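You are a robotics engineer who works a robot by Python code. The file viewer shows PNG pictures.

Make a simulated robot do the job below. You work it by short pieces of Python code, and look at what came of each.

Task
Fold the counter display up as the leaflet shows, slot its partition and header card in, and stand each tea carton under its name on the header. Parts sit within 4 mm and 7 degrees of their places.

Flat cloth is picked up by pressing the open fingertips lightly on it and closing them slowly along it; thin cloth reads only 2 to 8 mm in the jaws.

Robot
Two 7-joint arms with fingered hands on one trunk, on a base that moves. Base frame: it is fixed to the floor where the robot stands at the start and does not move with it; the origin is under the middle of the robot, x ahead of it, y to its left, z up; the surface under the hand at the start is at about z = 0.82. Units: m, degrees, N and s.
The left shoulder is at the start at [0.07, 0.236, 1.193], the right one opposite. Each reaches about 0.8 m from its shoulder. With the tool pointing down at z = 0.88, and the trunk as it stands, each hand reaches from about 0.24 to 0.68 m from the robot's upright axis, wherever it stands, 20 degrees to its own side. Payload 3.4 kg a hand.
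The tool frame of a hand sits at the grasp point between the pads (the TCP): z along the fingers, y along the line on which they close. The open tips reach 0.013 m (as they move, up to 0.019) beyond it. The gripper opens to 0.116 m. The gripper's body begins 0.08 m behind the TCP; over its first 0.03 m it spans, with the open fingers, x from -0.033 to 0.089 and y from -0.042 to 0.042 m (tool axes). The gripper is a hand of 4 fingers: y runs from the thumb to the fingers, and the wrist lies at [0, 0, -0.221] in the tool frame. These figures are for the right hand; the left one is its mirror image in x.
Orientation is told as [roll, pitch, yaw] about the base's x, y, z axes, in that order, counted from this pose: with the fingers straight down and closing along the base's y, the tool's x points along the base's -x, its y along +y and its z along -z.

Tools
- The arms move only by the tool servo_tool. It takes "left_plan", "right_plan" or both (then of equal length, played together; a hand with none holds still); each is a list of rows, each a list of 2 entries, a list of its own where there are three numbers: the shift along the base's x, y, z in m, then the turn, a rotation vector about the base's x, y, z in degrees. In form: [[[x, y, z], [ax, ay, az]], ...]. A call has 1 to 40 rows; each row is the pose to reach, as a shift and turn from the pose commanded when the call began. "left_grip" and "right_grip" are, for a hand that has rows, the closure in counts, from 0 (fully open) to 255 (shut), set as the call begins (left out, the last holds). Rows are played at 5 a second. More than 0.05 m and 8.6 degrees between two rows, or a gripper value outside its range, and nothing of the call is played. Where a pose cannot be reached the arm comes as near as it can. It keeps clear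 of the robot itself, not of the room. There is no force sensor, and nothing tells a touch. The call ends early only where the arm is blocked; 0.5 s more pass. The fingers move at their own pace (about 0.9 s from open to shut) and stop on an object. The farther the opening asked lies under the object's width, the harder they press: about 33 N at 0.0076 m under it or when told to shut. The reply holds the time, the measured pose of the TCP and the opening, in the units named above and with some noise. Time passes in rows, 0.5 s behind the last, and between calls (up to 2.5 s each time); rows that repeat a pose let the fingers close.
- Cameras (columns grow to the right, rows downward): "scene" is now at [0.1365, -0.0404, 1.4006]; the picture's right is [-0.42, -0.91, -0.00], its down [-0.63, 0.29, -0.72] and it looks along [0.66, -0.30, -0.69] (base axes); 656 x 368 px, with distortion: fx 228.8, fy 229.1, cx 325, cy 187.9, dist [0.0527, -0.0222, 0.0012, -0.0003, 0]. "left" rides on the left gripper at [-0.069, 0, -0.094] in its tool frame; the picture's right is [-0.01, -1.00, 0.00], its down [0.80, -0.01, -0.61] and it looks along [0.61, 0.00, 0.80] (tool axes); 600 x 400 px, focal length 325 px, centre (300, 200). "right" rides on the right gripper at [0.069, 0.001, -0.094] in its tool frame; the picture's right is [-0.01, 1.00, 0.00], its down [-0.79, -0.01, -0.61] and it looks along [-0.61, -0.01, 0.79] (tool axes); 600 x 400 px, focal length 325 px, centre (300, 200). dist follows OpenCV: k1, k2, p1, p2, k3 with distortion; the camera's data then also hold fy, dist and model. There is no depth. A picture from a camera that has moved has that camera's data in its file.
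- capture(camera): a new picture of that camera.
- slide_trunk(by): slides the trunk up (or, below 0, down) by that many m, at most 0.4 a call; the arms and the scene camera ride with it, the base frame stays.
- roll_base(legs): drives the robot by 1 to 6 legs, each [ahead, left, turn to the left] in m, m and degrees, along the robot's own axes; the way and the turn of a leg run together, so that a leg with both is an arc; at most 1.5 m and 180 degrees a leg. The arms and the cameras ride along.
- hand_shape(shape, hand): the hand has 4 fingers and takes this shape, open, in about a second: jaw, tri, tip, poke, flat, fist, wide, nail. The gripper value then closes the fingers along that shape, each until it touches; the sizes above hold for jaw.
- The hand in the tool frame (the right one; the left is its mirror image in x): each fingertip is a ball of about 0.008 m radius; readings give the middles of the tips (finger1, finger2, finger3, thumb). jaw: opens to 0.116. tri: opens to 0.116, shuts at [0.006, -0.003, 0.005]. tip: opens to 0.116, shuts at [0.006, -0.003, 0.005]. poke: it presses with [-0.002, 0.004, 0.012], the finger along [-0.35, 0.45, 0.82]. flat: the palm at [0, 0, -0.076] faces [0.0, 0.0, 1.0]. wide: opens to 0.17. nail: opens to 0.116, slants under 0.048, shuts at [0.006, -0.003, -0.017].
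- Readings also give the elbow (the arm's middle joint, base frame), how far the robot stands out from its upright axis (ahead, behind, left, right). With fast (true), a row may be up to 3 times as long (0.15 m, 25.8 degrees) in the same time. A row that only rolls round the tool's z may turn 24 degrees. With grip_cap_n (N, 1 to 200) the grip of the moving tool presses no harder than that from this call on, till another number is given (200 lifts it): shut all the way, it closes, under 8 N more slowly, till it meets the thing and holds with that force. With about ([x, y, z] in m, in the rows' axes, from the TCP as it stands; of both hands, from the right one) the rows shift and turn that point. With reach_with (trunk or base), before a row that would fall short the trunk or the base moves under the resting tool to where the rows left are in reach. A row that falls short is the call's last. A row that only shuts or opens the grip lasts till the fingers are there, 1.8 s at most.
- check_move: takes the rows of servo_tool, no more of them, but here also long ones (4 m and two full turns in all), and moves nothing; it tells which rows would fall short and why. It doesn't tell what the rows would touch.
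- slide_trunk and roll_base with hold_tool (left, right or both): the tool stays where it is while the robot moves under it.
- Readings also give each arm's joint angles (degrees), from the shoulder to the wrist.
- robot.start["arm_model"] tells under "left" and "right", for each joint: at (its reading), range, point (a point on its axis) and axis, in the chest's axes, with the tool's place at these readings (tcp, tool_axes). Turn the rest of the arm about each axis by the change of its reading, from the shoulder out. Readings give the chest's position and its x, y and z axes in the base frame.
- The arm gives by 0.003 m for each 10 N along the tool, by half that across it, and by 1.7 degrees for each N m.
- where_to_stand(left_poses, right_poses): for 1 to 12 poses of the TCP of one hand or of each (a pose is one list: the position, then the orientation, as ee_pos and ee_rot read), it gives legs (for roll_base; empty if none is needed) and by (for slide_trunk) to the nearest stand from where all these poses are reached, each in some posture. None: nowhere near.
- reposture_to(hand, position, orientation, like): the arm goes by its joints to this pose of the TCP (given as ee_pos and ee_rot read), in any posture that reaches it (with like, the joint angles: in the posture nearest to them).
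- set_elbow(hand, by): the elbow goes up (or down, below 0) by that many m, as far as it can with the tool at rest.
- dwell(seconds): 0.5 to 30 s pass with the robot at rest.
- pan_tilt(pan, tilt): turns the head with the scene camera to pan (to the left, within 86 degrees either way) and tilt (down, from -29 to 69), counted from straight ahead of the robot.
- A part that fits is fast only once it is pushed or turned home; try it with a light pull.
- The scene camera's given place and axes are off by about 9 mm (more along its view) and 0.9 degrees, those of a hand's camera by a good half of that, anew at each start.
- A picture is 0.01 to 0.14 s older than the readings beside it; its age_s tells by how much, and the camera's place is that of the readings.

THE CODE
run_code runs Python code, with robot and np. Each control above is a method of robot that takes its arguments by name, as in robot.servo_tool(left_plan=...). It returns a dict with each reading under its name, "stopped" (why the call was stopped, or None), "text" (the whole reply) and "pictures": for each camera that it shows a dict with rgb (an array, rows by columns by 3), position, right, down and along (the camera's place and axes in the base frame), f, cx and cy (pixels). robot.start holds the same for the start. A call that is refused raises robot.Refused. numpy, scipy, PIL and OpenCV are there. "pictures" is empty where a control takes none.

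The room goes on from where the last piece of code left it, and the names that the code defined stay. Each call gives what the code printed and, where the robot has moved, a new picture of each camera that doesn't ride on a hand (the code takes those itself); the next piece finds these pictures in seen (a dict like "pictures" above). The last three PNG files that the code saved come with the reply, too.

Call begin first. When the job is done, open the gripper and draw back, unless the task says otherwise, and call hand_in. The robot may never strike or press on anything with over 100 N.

Request:
begin()

```text
The code runs in /workdir/runs/start0.
clock: 0.0
left_ee_pos: [0.4112, -0.0231, 1.1701]
left_ee_rot: [0.1, 0.1, 0.1]
left_grip_width: 0.1158
left_shape: jaw
left_fingertips: [[-0.0199, 0.0661, 0.0041], [0.0193, 0.0662, 0.0049], [0.0196, -0.0655, 0.0047], [-0.0188, -0.0659, 0.0055]]
left_joint angles: [108.6, 9.7, -75.7, 83.7, -72.8, 108.6, -10.9]
left_elbow: [0.3266, 0.2553, 1.2884]
right_ee_pos: [0.3566, -0.4655, 1.1293]
right_ee_rot: [0.1, 0.1, 0.0]
right_grip_width: 0.1161
right_shape: jaw
right_fingertips: [[0.0183, 0.0653, 0.0046], [-0.0183, 0.0672, 0.0051], [-0.0189, -0.0668, 0.0039], [0.0187, -0.0662, 0.0047]]
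right_joint angles: [29.4, 102.0, -8.5, 105.1, 106.3, -107.4, -76.4]
right_elbow: [0.0676, -0.503, 1.2519]
trunk travel left (down, up): [-0.7, 0.24]
robot x, y, heading: [-0.0008, 0.0024, 0.1]
stands out: [0.507, 0.263, 0.318, 0.569]
chest position: [0.0028, -0.0026, 1.1928]
chest axes: [[1.0, 0.0, -0.0022], [0.0, 1.0, 0.0017], [0.0022, -0.0017, 1.0]]
head pan, tilt: [-24.5, 43.6]
at 0 s; pictures: scene
```

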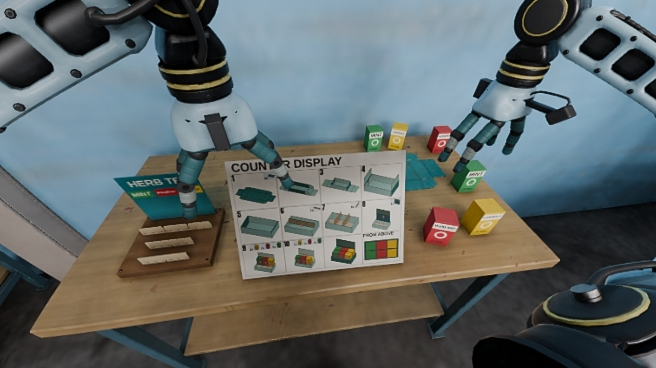

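```python
from PIL import Image
import cv2
print(robot.start.keys())
print(robot.start['arm_model'])
def save(p,name,scale=1,crop=None):
    im=Image.fromarray(p['rgb'])
    if crop: im=im.crop(crop)
    if scale!=1: im=im.resize((int(im.width*scale),int(im.height*scale)),Image.LANCZOS)
    im.save(name)
s=robot.capture(camera='scene'); print(s['text'])
p=s['pictures']['scene']; print({k:v for k,v in p.items() if k!='rgb'})
save(p,'a.png',4,(200,110,520,300))
l=robot.capture(camera='left')['pictures']['left'];save(l,'l.png',1.5)
r=robot.capture(camera='right')['pictures']['right'];save(r,'r.png',1.5)
```

```text
dict_keys(['stopped', 'text', 'clock', 'left_ee_pos', 'left_ee_rot', 'left_grip_width', 'left_shape', 'left_fingertips', 'left_joint angles', 'left_elbow', 'right_ee_pos', 'right_ee_rot', 'right_grip_width', 'right_shape', 'right_fingertips', 'right_joint angles', 'right_elbow', 'trunk travel left (down, up)', 'robot x, y, heading', 'stands out', 'chest position', 'chest axes', 'head pan, tilt', 'pictures', 'arm_model'])
{'left': {'at': [108.63, 9.73, -75.69, 83.69, -72.78, 108.56, -10.87], 'range': [[-66.0, 170.0], [-23.0, 147.0], [-147.0, 147.0], [2.0, 144.0], [-164.0, 164.0], [-115.0, 115.0], [-172.0, 172.0]], 'point': [[0.0674, 0.1712, -0.0001], [0.0674, 0.2381, -0.0002], [0.1439, 0.252, 0.0258], [0.3248, 0.2571, 0.0947], [0.3684, 0.1746, 0.134], [0.4051, -0.0173, 0.2004], [0.4052, -0.0175, 0.1454]], 'axis': [[0.0, -1.0, 0.0017], [-0.3216, 0.0016, 0.9469], [-0.9333, -0.1695, -0.3167], [0.3511, -0.2452, -0.9036], [-0.1776, 0.9301, -0.3214], [0.9821, 0.1885, 0.0028], [-0.0034, 0.0027, 1.0]], 'slides': [False, False, False, False, False, False, False], 'tcp': [0.4058, -0.0179, -0.021], 'tool_axes': [[-1.0, 0.0001, -0.0034], [0.0001, 1.0, -0.0027], [0.0034, -0.0027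, -1.0]]}, 'right': {'at': [29.37, 101.99, -8.46, 105.11, 106.3, -107.4, -76.38], 'range': [[-66.0, 170.0], [-23.0, 147.0], [-147.0, 147.0], [2.0, 144.0], [-164.0, 164.0], [-115.0, 115.0], [-172.0, 172.0]], 'point': [[0.0674, -0.1672, 0.0005], [0.0674, -0.2341, 0.0006], [0.059, -0.3143, 0.0156], [0.0661, -0.5024, 0.0609], [0.1602, -0.5077, 0.098], [0.3514, -0.4611, 0.1602], [0.3515, -0.4612, 0.1052]], 'axis': [[0.0, -1.0, 0.0017], [-0.8704, -0.0008, -0.4923], [-0.1023, -0.9779, 0.1826], [-0.3482, 0.2071, 0.9143], [0.9263, 0.226, 0.3016], [0.2361, -0.9717, 0.0031], [0.0034, -0.0024, -1.0]], 'slides': [False, False, False, False, False, False, False], 'tcp': [0.3521, -0.4616, -0.0612], 'tool_axes': [[-1.0, -0.0006, -0.0034], [-0.0006, 1.0, -0.0024], [0.0034, -0.0024, -1.0]]}}
taken
{'position': array([ 0.1365, -0.0404,  1.4006]), 'right': array([-4.153e-01, -9.097e-01, -6.000e-04]), 'down': array([-0.6295,  0.2879, -0.7217]), 'along': array([ 0.6567, -0.2994, -0.6922]), 'f': 228.8, 'cx': 325.0, 'cy': 187.9, 'fy': 229.1, 'dist': array([ 0.0527, -0.0222,  0.0012, -0.0003,  0.    ]), 'model': 'radial', 'age_s': 0.038}
at 0 s; pictures: a.png, l.png, r.png
```

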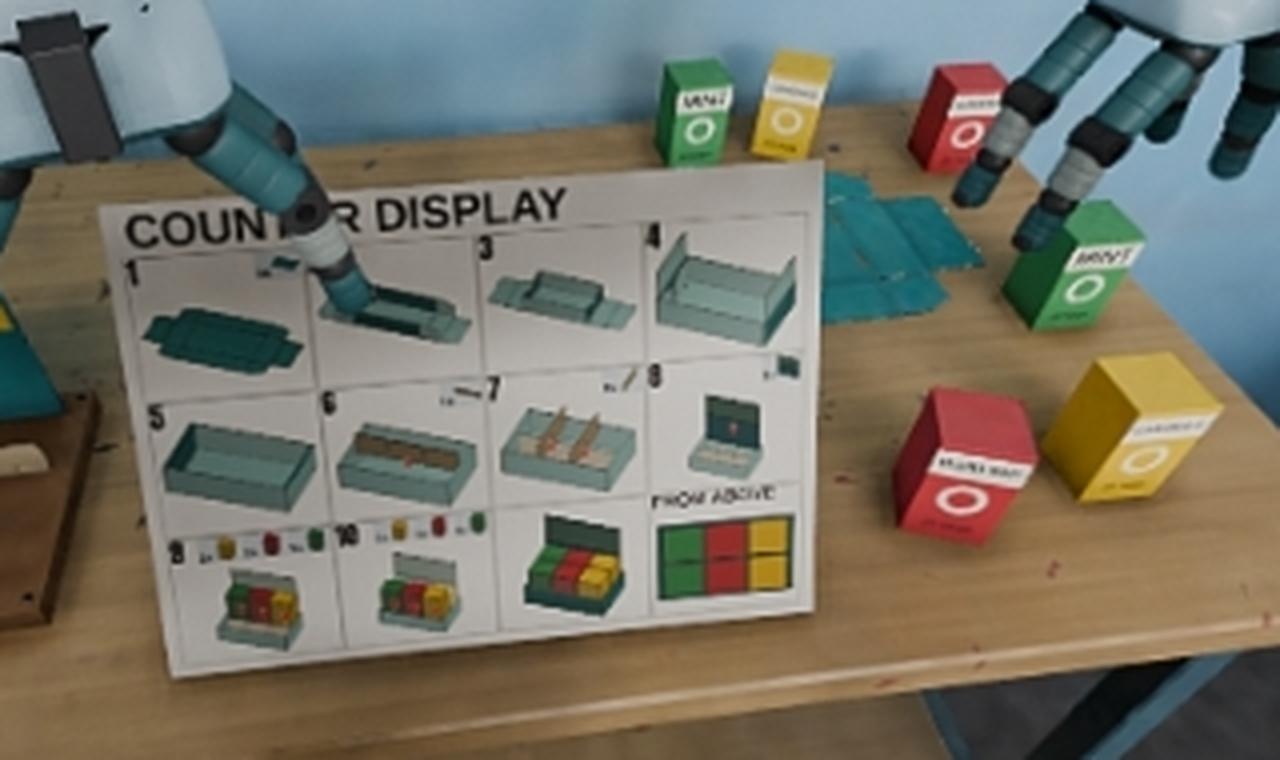

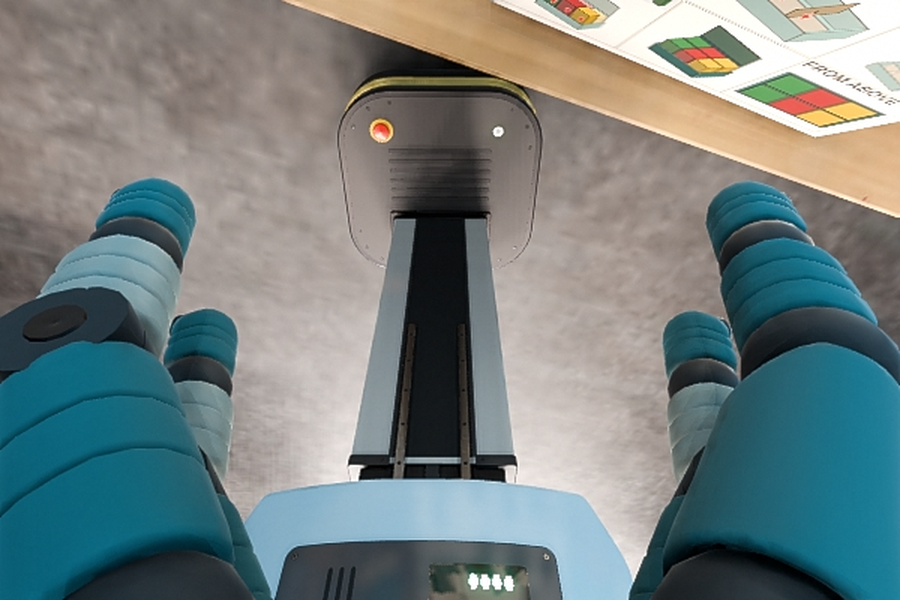

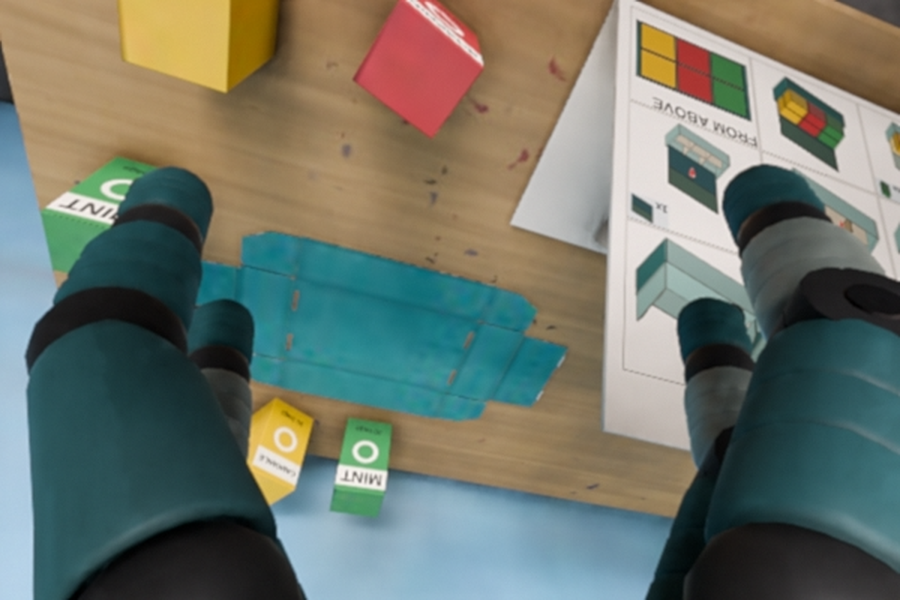

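```python
from scipy.spatial.transform import Rotation as Rot, Slerp
np.set_printoptions(precision=4,suppress=True,linewidth=150)
def ray(p,u,v):
    x=(u-p['cx'])/p['f']; y=(v-p['cy'])/p.get('fy',p['f'])
    if 'dist' in p and p['dist'] is not None:
        K=np.array([[p['f'],0,p['cx']],[0,p.get('fy',p['f']),p['cy']],[0,0,1]])
        x,y=cv2.undistortPoints(np.array([[[u,v]]],float),K,np.array(p['dist'],float))[0,0]
    d=np.array(p['along'])+x*np.array(p['right'])+y*np.array(p['down'])
    return d/np.linalg.norm(d)
def hit(p,u,v,z=0.82):
    d=ray(p,u,v); o=np.array(p['position']); return o+d*(z-o[2])/d[2]
def proj(p,P):
    P=np.atleast_2d(P)-np.array(p['position'])
    c=np.stack([P@p['right'],P@p['down'],P@p['along']],1)
    K=np.array([[p['f'],0,p['cx']],[0,p.get('fy',p['f']),p['cy']],[0,0,1]])
    D=np.array(p['dist'],float) if 'dist' in p and p['dist'] is not None else np.zeros(5)
    return cv2.projectPoints(c,np.zeros(3),np.zeros(3),K,D)[0][:,0]
def tri(obs):
    A=np.zeros((3,3));b=np.zeros(3)
    for p,u,v in obs:
        d=ray(p,u,v);M=np.eye(3)-np.outer(d,d);A+=M;b+=M@np.array(p['position'])
    X=np.linalg.solve(A,b)
    return X,[np.round(proj(p,X)[0]-[u,v],1) for p,u,v in obs]
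print({k:v for k,v in r.items() if k!='rgb'})
for n,(u,v) in dict(tFL=(31,333),tFR=(559,262),tBL=(149,156),tBR=(430,136),lfFL=(243,279),lfFR=(403,263),rackFL=(117,275),rackFR=(212,266),rackBR=(224,209),redF=(435,245),yelF=(478,235),grn=(465,192),mintB=(374,152),yelB=(396,150),redB=(438,153)).items():
    print(n,hit(p,u,v))
for n,(u,v) in dict(b1=(243,237),b2=(533,300),b3=(566,347),b4=(480,418),b5=(250,380),lf=(511,224)).items():
    print(n,hit(r,u/1.5,v/1.5))
print(tri([(p,405.5,150),(r,603/1.5,432/1.5)]))
```

```text
{'position': array([ 0.2894, -0.4639,  1.2238]), 'right': array([0.0089, 1.    , 0.0037]), 'down': array([ 0.7961, -0.0094,  0.6051]), 'along': array([ 0.6051, -0.0024, -0.7961]), 'f': 325.3, 'cx': 300.0, 'cy': 200.0, 'age_s': 0.023}
tFL [0.5397 0.4822 0.82  ]
tFR [ 0.1669 -0.7435  0.82  ]
tBL [1.1692 0.2973 0.82  ]
tBR [ 0.8034 -0.8905  0.82  ]
lfFL [0.4682 0.0399 0.82  ]
lfFR [ 0.3325 -0.3619  0.82  ]
rackFL [0.6166 0.3287 0.82  ]
rackFR [0.5392 0.1081 0.82  ]
rackBR [0.735  0.0549 0.82  ]
redF [ 0.3402 -0.4812  0.82  ]
yelF [ 0.3152 -0.6213  0.82  ]
grn [ 0.4624 -0.7343  0.82  ]
mintB [ 0.8042 -0.58    0.82  ]
yelB [ 0.7765 -0.6757  0.82  ]
redB [ 0.6826 -0.8234  0.82  ]
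b1 [ 0.5193 -0.66    0.82  ]
b2 [ 0.5973 -0.3788  0.82  ]
b3 [ 0.6641 -0.3354  0.82  ]
b4 [ 0.7856 -0.4286  0.82  ]
b5 [ 0.7126 -0.7032  0.82  ]
lf [ 0.5082 -0.4076  0.82  ]
(array([ 0.4665, -0.3981,  1.0903]), [array([0.1, 0.8]), array([0. , 2.9])])
at 0 s; pictures: none, as the robot has not moved
```

```python
R0=np.diag([-1.,1,-1])
def RM(rpy): return Rot.from_euler('xyz',rpy,degrees=True).as_matrix()@R0
def RPY(R): return Rot.from_matrix(R@R0.T).as_euler('xyz',degrees=True)
def rv(v): return Rot.from_rotvec(np.radians(v)).as_matrix()
last=robot.start
cmd={}
def upd(res):
    global last
    if 'left_ee_pos' in res: last=res
    return res
def meas(h): return np.array(last[h+'_ee_pos'],float),RM(last[h+'_ee_rot'])
def sync(h=None):
    for k in ([h] if h else ['left','right']): cmd[k]=meas(k)
sync()
def st(h=None):
    for k in ([h] if h else ['left','right']):
        print(k,last[k+'_ee_pos'],last[k+'_ee_rot'],'w',last[k+'_grip_width'],'err',np.round((meas(k)[0]-cmd[k][0])*1000,1),'J',last[k+'_joint angles'],'t',last['clock'])
def interp(a,b,step,ang):
    d=np.linalg.norm(b[0]-a[0]); w=Rot.from_matrix(b[1]@a[1].T).as_rotvec()
    n=max(1,int(np.ceil(max(d/step,np.degrees(np.linalg.norm(w))/ang)-1e-9)))
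    return [(a[0]+(b[0]-a[0])*i/n,Rot.from_rotvec(w*i/n).as_matrix()@a[1]) for i in range(1,n+1)]
def rows(h,poses):
    p0,Q0=cmd[h]
    return [[[float(x) for x in (p-p0)],[float(x) for x in np.degrees(Rot.from_matrix(Q@Q0.T).as_rotvec())]] for p,Q in poses]
def play(pl,grips={},**kw):
    # pl: dict hand->list of poses
    n=max(len(v) for v in pl.values())
    pl={h:v+[v[-1]]*(n-len(v)) for h,v in pl.items()}
    res=None
    for i in range(0,n,40):
        a={h+'_plan':rows(h,v[i:i+40]) for h,v in pl.items()}
        if i==0:
            for h,g in grips.items():
                if g is not None: a[h+'_grip']=int(round(g))
        res=upd(robot.servo_tool(**a,**kw))
        if res['stopped']:
            print('STOPPED',res['stopped']); 
            for h in pl: sync(h)
            return res
        for h,v in pl.items(): cmd[h]=v[i:i+40][-1]
    return res
def toR(o,h):
    if o is None: return cmd[h][1]
    o=np.array(o,float)
    return o if o.shape==(3,3) else RM(o)
def path(h,wps,step=0.04,ang=8):
    a=cmd[h];out=[]
    for w in wps:
        b=(np.array(w[0],float),a[1] if w[1] is None else toR(w[1],h))
        out+=interp(a,b,w[2] if len(w)>2 else step,ang);a=b
    return out
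def go(h,pos,o=None,grip=None,step=0.04,ang=8,hold=0,**kw):
    ps=path(h,[(pos,o)],step,ang); ps+=[ps[-1]]*hold
    return play({h:ps},{h:grip},**kw)
def gow(h,wps,grip=None,step=0.04,ang=8,hold=0,**kw):
    ps=path(h,wps,step,ang); ps+=[ps[-1]]*hold
    return play({h:ps},{h:grip},**kw)
def chk(h,wps):
    ps=[(np.array(w[0],float),toR(w[1],h)) for w in wps]
    r=robot.check_move(**{h+'_plan':rows(h,ps)}); print(r['text']); return r
def cap(c): return robot.capture(camera=c)['pictures'][c]
go('left',[0.36,0.28,1.2]);st()
print(last['text'])
chk('right',[([0.33,-0.4,1.2],[0,0,0]),([0.33,-0.14,1.15],[0,-20,-18]),([0.33,-0.14,1.04],[0,-20,-18])])
```

```text
left [0.3572, 0.2823, 1.2003] [0.2, 0.1, 0.1] w 0.1158 err [-2.8  2.3  0.3] J [131.4, 67.6, -93.3, 112.8, -60.0, 115.2, -38.5] t 3.1
right [0.3564, -0.4641, 1.1292] [0.1, 0.1, 0.0] w 0.1161 err [-0.2  1.4 -0.1] J [29.5, 101.8, -8.9, 105.0, 106.1, -107.3, -76.5] t 3.1
clock: 3.1
left_ee_pos: [0.3572, 0.2823, 1.2003]
left_ee_rot: [0.2, 0.1, 0.1]
left_grip_width: 0.1158
left_shape: jaw
left_fingertips: [[-0.0199, 0.0661, 0.0041], [0.0193, 0.0662, 0.0049], [0.0196, -0.0655, 0.0047], [-0.0188, -0.0659, 0.0055]]
left_joint angles: [131.4, 67.6, -93.3, 112.8, -60.0, 115.2, -38.5]
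left_elbow: [0.1673, 0.4759, 1.2805]
right_ee_pos: [0.3564, -0.4641, 1.1292]
right_ee_rot: [0.1, 0.1, 0.0]
right_grip_width: 0.1161
right_shape: jaw
right_fingertips: [[0.0183, 0.0653, 0.0046], [-0.0183, 0.0672, 0.0051], [-0.0189, -0.0668, 0.0039], [0.0187, -0.0662, 0.0047]]
right_joint angles: [29.5, 101.8, -8.9, 105.0, 106.1, -107.3, -76.5]
right_elbow: [0.0694, -0.5047, 1.2529]
left joints allow a turn about the tool's z of: [130.0, -220.0]
trunk travel left (down, up): [-0.7, 0.24]
robot x, y, heading: [-0.0008, 0.0024, 0.1]
stands out: [0.453, 0.263, 0.543, 0.568]
chest position: [0.0012, -0.0006, 1.195]
chest axes: [[1.0, 0.0, -0.0015], [0.0, 1.0, 0.0005], [0.0015, -0.0005, 1.0]]
head pan, tilt: [-24.5, 43.6]
right hand would fall short: row 3 (row 3: joint 4 at its end (1 is at the shoulder); short by 0.019 m and 0.0 degrees; the last pose is in reach with the trunk moved by -0.05 m; with reach_with the robot looks for a place from which the rows are in reach)
right fingertips at the last pose, as now bent (base frame): [[0.334, -0.071, 1.029], [0.368, -0.082, 1.042], [0.327, -0.208, 1.042], [0.293, -0.197, 1.029]]
at 3 s; pictures: scene
```

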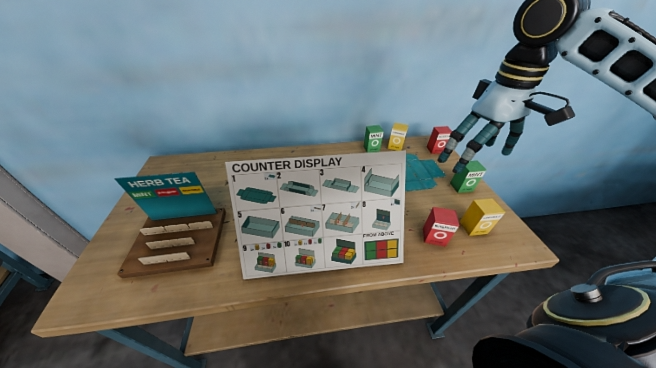

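```python
gow('right',[([0.33,-0.42,1.2],[0,0,0]),([0.34,-0.2,1.17],[0,-20,-18]),([0.35,-0.16,1.08],[0,-20,-18])]);st('right')
r=cap('right')
def saver(p,name,scale=2,crop=None):
    im=Image.fromarray(p['rgb'])
    if crop: im=im.crop(crop)
    im=im.rotate(180).resize((int(im.width*scale),int(im.height*scale)),Image.LANCZOS); im.save(name)
saver(r,'r.png',2)
```

```text
right [0.3487, -0.1588, 1.0819] [-0.3, -20.2, -17.8] w 0.1161 err [-1.3  1.2  1.9] J [-18.3, 140.5, 47.3, 140.9, 112.8, -66.1, 7.2] t 6.2
at 6 s; pictures: scene, r.png
```

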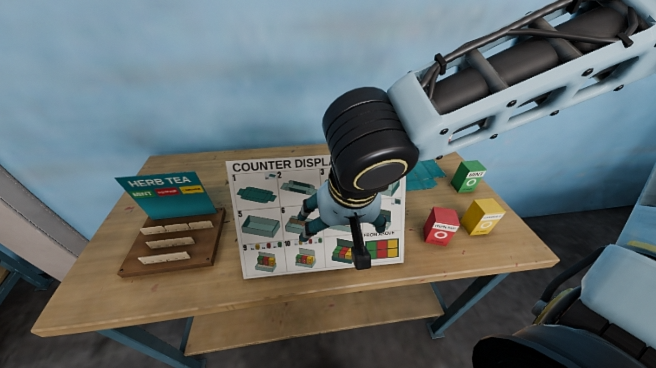

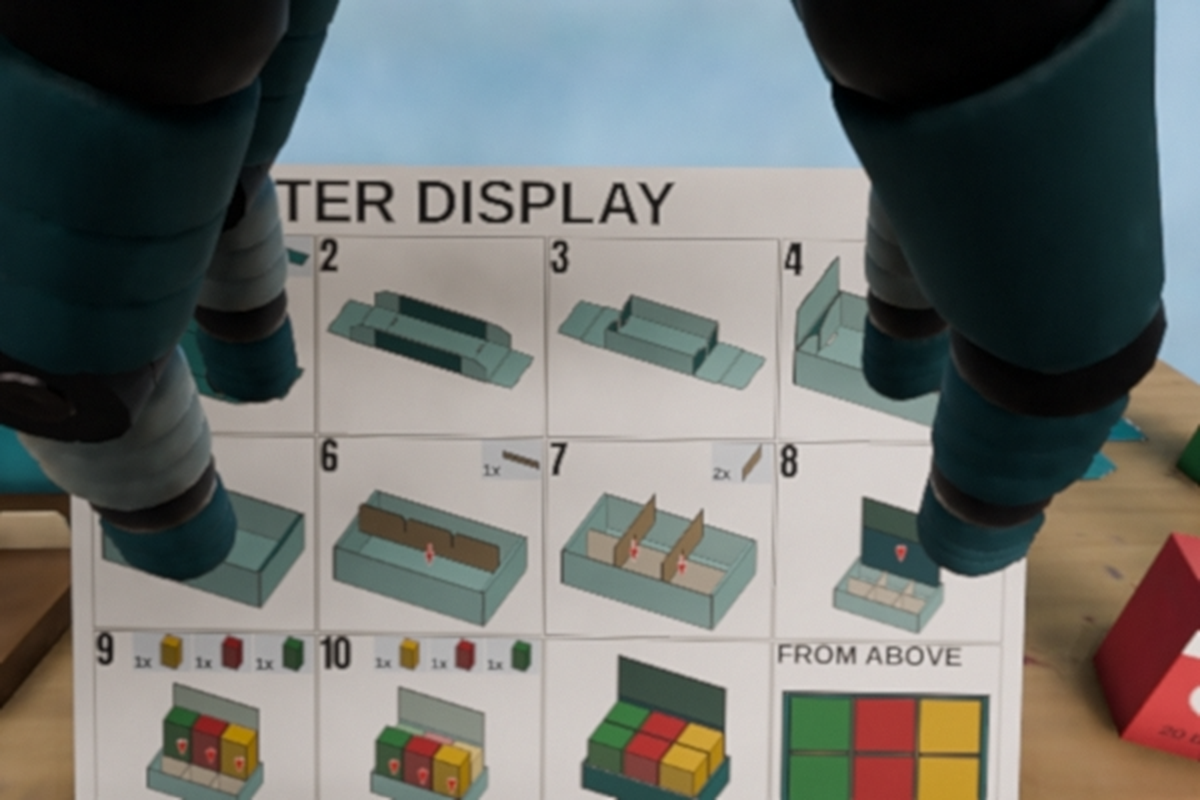

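```python
A=np.array([0.4682,0.0399,0.82]);B=np.array([0.3325,-0.3619,0.82]);C=np.array([0.4665,-0.3981,1.0903])
ex=(B-A)/np.linalg.norm(B-A); ey=(C-B)-((C-B)@ex)*ex; print(np.linalg.norm(B-A),np.linalg.norm(ey),(C-B)@ex); ey/=np.linalg.norm(ey); nl=np.cross(ex,ey); print(nl)
def onleaf(p,u,v):
    d=ray(p,u,v);o=p['position'];X=o+d*((A-o)@nl)/(d@nl);return X
for n,(u,v) in dict(p2=(430,340),p3=(660,340),p4=(890,340),p6=(430,540)).items():
    X=onleaf(r,600-u/2,400-v/2);print(n,X,(X-A)@ex,(X-A)@ey, (r['position']-A)@nl, (meas('right')[0]-A)@nl)
Rl=RM([0,-20,-18])
camoff=np.array([0.069,0.001,-0.094])
def leafview(a,b,d,name):
    X=A+ex*a+ey*b; al=Rl@np.array([-0.61,-0.01,0.79]); dn=Rl@np.array([-0.79,-0.01,-0.61])
    v=al-0.2*dn
    c=X-v*d
    t=c-Rl@camoff
    print('tcp',t,'clear',(t-A)@nl)
    if (t-A)@nl<0.04: return
    go('right',t,Rl); q=cap('right'); saver(q,name,3,(120,0,480,290)); return q
q1=leafview(0.21,0.215,0.165,'q1.png')
q2=leafview(0.33,0.215,0.165,'q2.png')
```

```text
0.4240963687654022 0.303734946825538 -0.00857974806667771
[-0.8431  0.2848  0.4561]
p2 [ 0.5161 -0.137   1.0189] 0.15226863609941113 0.22352489672927256 0.2790233789927435 0.1636309503161229
p3 [ 0.4848 -0.2302  1.0193] 0.25054156423545115 0.22399459618680762 0.2790233789927435 0.1636309503161229
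p4 [ 0.4536 -0.3232  1.0198] 0.3486399601383046 0.22446346146043455 0.2790233789927435 0.1636309503161229
p6 [ 0.4788 -0.1226  0.941 ] 0.1505626580556245 0.13592213545580928 0.2790233789927435 0.1636309503161229
tcp [ 0.4707 -0.1825  1.0625] clear 0.0451962893929322
tcp [ 0.4323 -0.2962  1.0625] clear 0.04519628939293223
at 9 s; pictures: scene, q1.png, q2.png
```

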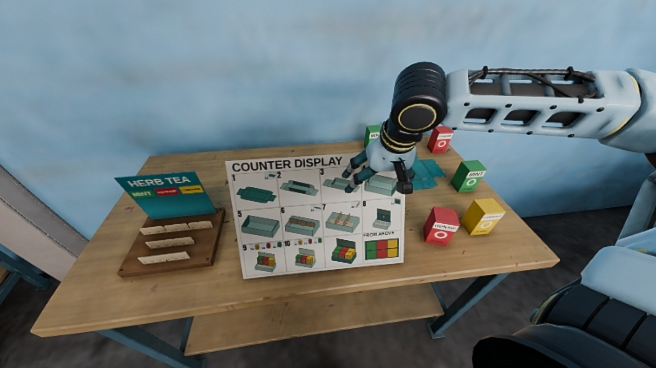

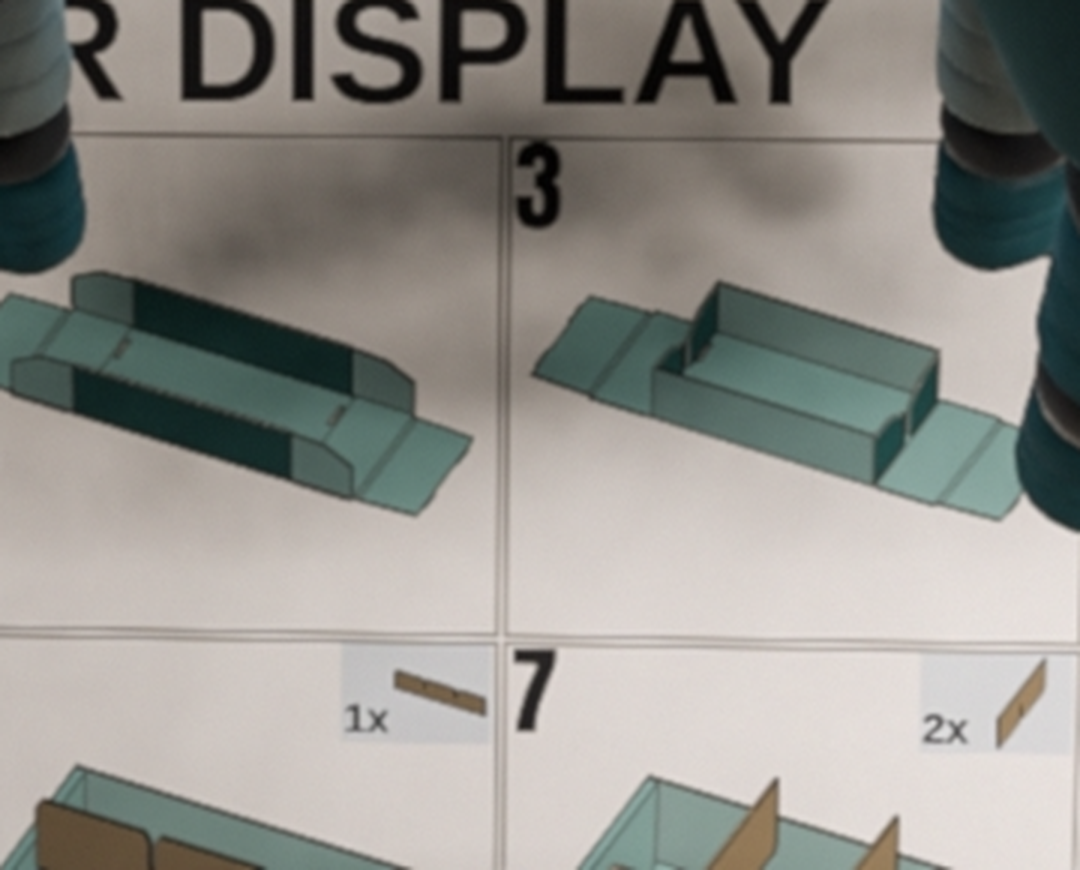

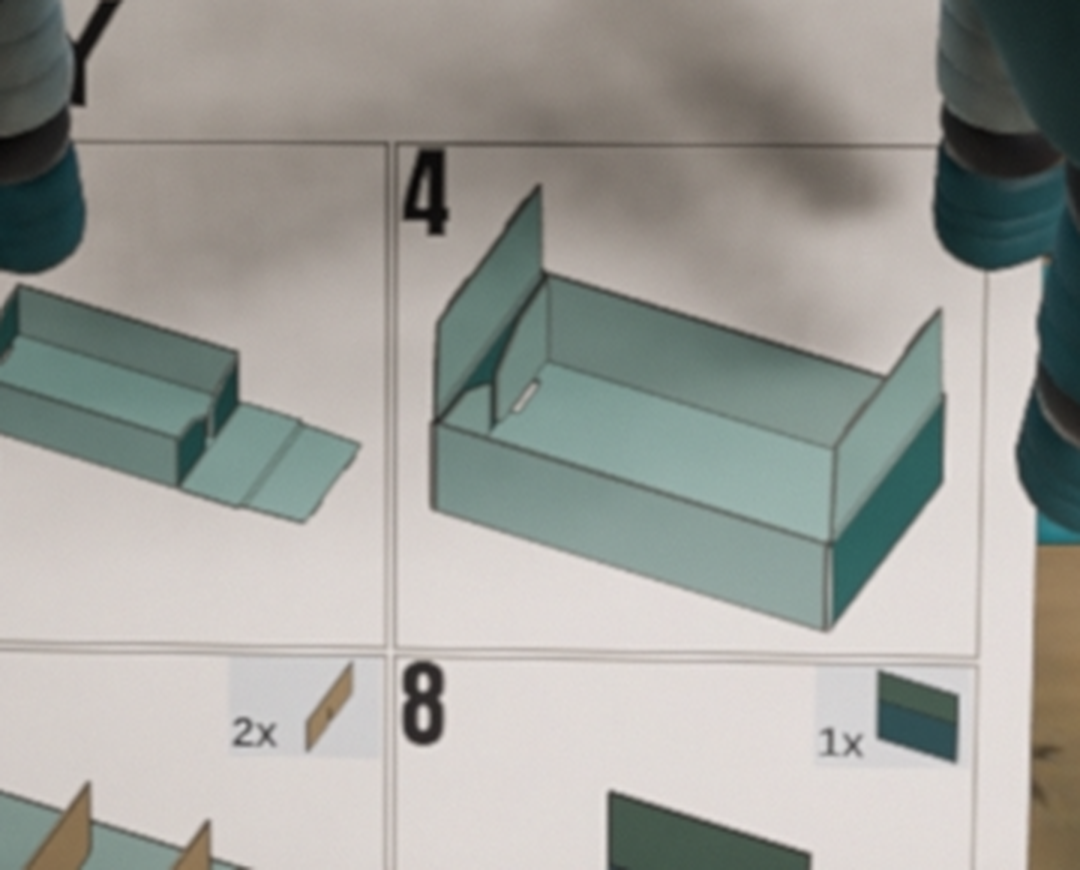

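```python
q3=leafview(0.10,0.14,0.168,'q1.png')
q4=leafview(0.22,0.125,0.168,'q2.png')
q5=leafview(0.33,0.11,0.168,'q3.png')
st('right')
```

```text
tcp [ 0.4713 -0.0667  0.9979] clear 0.04812425622446165
tcp [ 0.4265 -0.1782  0.9845] clear 0.04812425622446164
tcp [ 0.3848 -0.2802  0.9712] clear 0.048124256224461676
right [0.3776, -0.3172, 0.9821] [0.1, -19.9, -17.9] w 0.1161 err [ -7.2 -37.   10.9] J [-34.1, 86.3, 34.2, 142.6, 69.5, -85.0, -21.1] t 14.1
at 14 s; pictures: scene, q1.png, q2.png, q3.png
```

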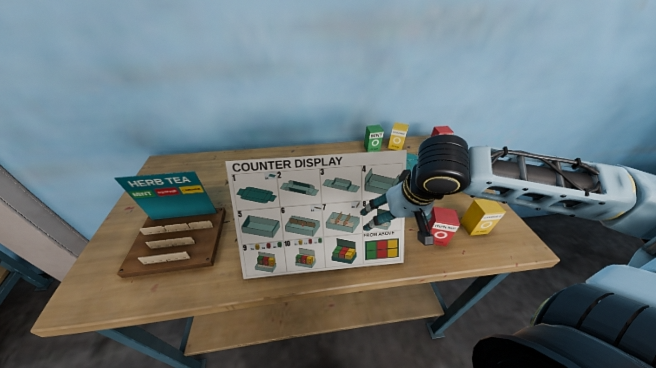

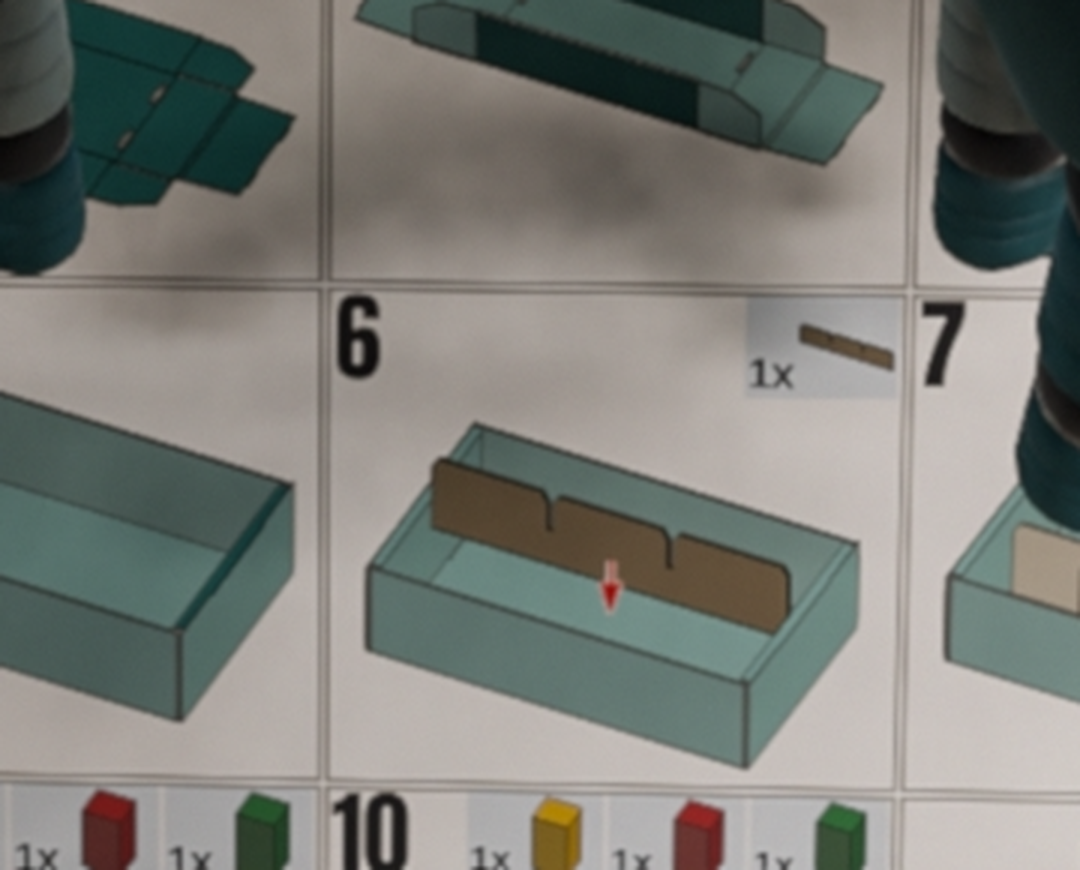

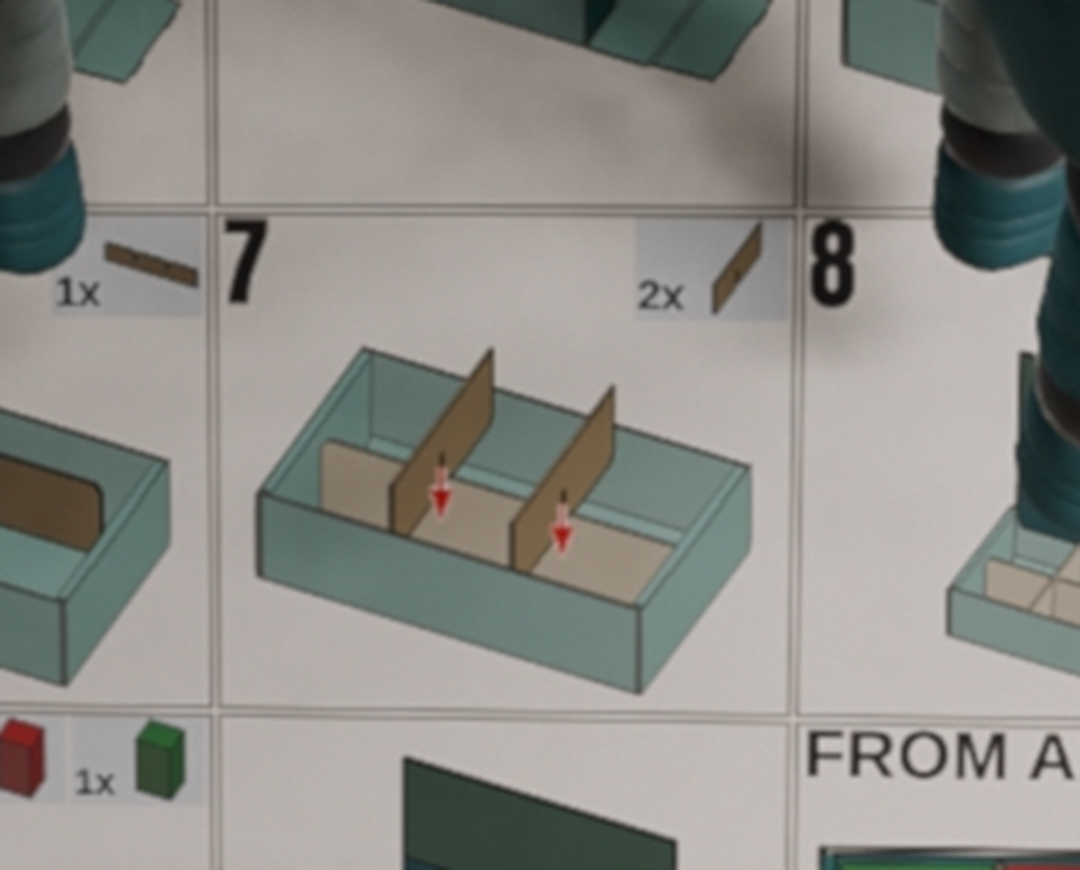

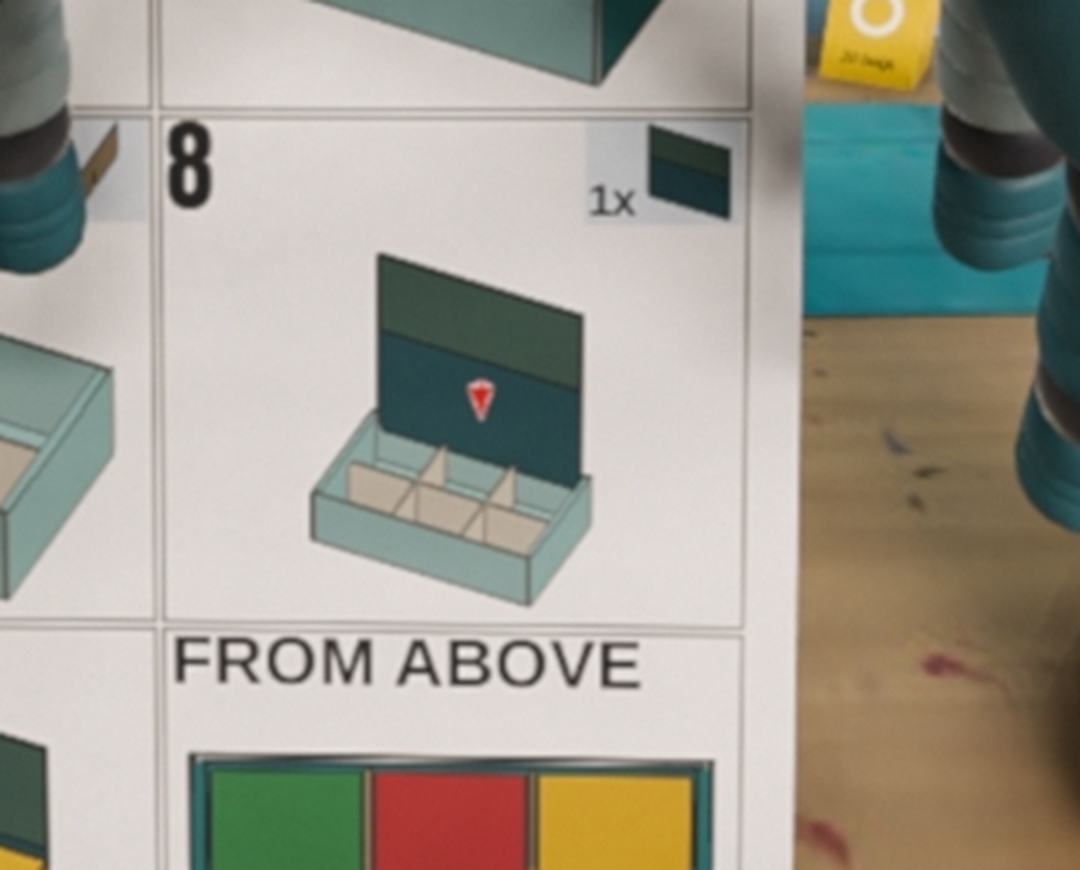

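```python
print(last['text']); print(last['stopped'])
saver(q5,'q3.png',2)
sync('right')
gow('right',[([0.38,-0.33,1.15],None),([0.42,-0.45,1.2],[0,0,-18])]);st('right')
```

```text
clock: 14.1
left_ee_pos: [0.3582, 0.2844, 1.2005]
left_ee_rot: [0.1, 0.2, 0.1]
left_grip_width: 0.1158
left_shape: jaw
left_fingertips: [[-0.0199, 0.0661, 0.0041], [0.0193, 0.0662, 0.0049], [0.0196, -0.0655, 0.0047], [-0.0188, -0.0659, 0.0055]]
left_joint angles: [131.6, 67.5, -93.3, 112.5, -60.0, 115.4, -38.6]
left_elbow: [0.1673, 0.4781, 1.277]
right_ee_pos: [0.3776, -0.3172, 0.9821]
right_ee_rot: [0.1, -19.9, -17.9]
right_grip_width: 0.1161
right_shape: jaw
right_fingertips: [[0.0183, 0.0653, 0.0046], [-0.0183, 0.0672, 0.0051], [-0.0189, -0.0668, 0.0039], [0.0187, -0.0662, 0.0047]]
right_joint angles: [-34.1, 86.3, 34.2, 142.6, 69.5, -85.0, -21.1]
right_elbow: [0.0909, -0.5105, 1.1812]
right joints allow a turn about the tool's z of: [190.0, -150.0]
trunk travel left (down, up): [-0.7, 0.24]
robot x, y, heading: [-0.0008, 0.0024, 0.1]
stands out: [0.454, 0.263, 0.544, 0.577]
chest position: [0.0014, -0.0019, 1.1936]
chest axes: [[1.0, 0.0001, -0.0019], [-0.0001, 1.0, -0.0001], [0.0019, 0.0001, 1.0]]
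head pan, tilt: [-24.5, 43.6]
None
right [0.4187, -0.4494, 1.2004] [0.3, -0.2, -18.1] w 0.1161 err [-1.3  0.6  0.4] J [-25.8, 112.1, 49.7, 84.4, 109.2, -112.3, -59.7] t 16.6
at 17 s; pictures: scene, q3.png
```

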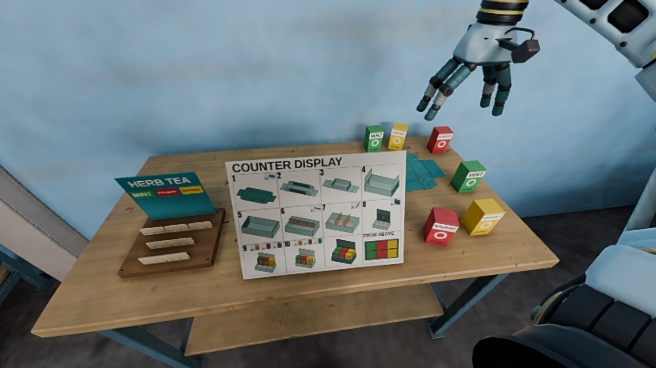

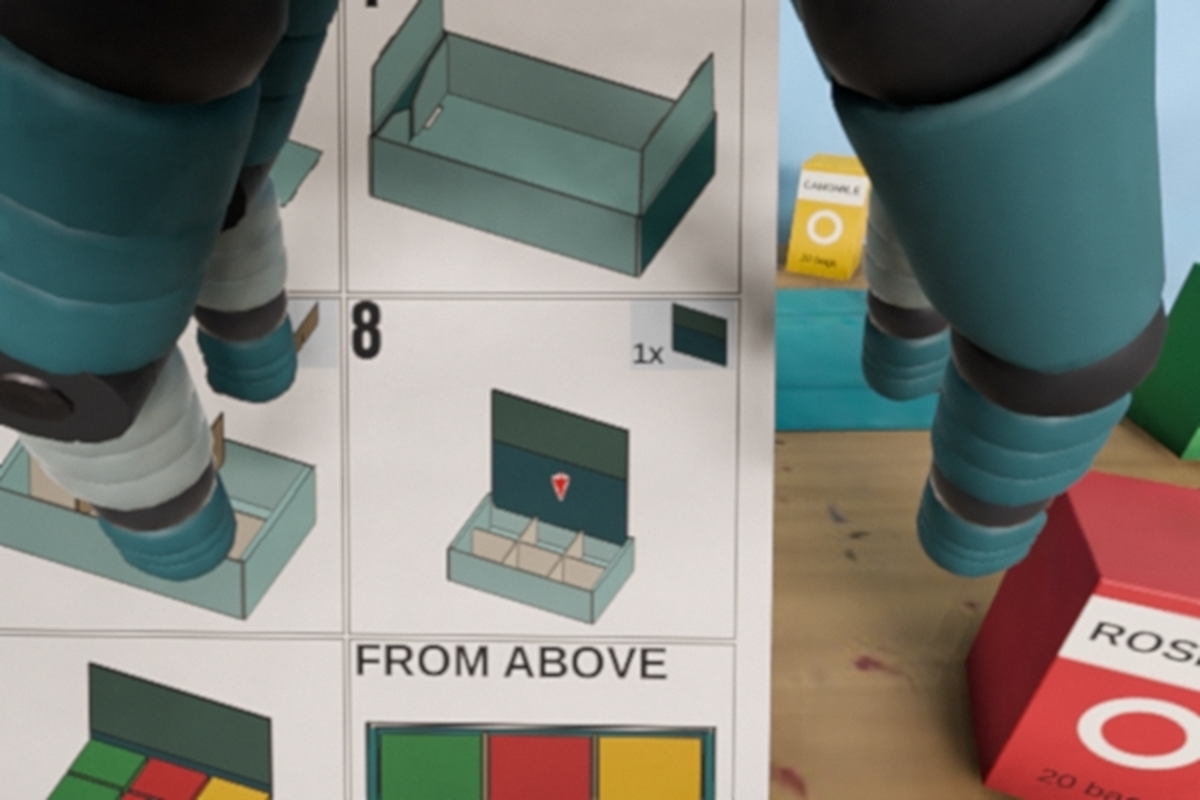

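```python
STD=('clock','left_','right_','trunk travel','robot x','stands out','chest','head pan','left joints allow','right joints allow')
def extra(res):
    return [l for l in res['text'].split('\n') if not l.startswith(STD)]
def play(pl,grips={},**kw):
    n=max(len(v) for v in pl.values())
    pl={h:v+[v[-1]]*(n-len(v)) for h,v in pl.items()}
    res=None
    for i in range(0,n,40):
        a={h+'_plan':rows(h,v[i:i+40]) for h,v in pl.items()}
        if i==0:
            for h,g in grips.items():
                if g is not None: a[h+'_grip']=int(round(g))
        res=upd(robot.servo_tool(**a,**kw))
        ex_=extra(res)
        if ex_: print('NOTE',ex_)
        if res['stopped'] or any('short' in l for l in ex_):
            print('STOPPED',res['stopped']); 
            for h in pl: sync(h)
            raise RuntimeError('stopped')
        for h,v in pl.items(): cmd[h]=v[i:i+40][-1]
    return res
upd(robot.pan_tilt(pan=-45,tilt=62)); s1=cap('scene'); save(s1,'a.png',2)
upd(robot.pan_tilt(pan=-85,tilt=35)); s2=cap('scene'); save(s2,'b.png',2)
upd(robot.pan_tilt(pan=15,tilt=45)); s3=cap('scene'); save(s3,'c.png',2)
```

```text
at 21 s; pictures: scene, a.png, b.png, c.png
```

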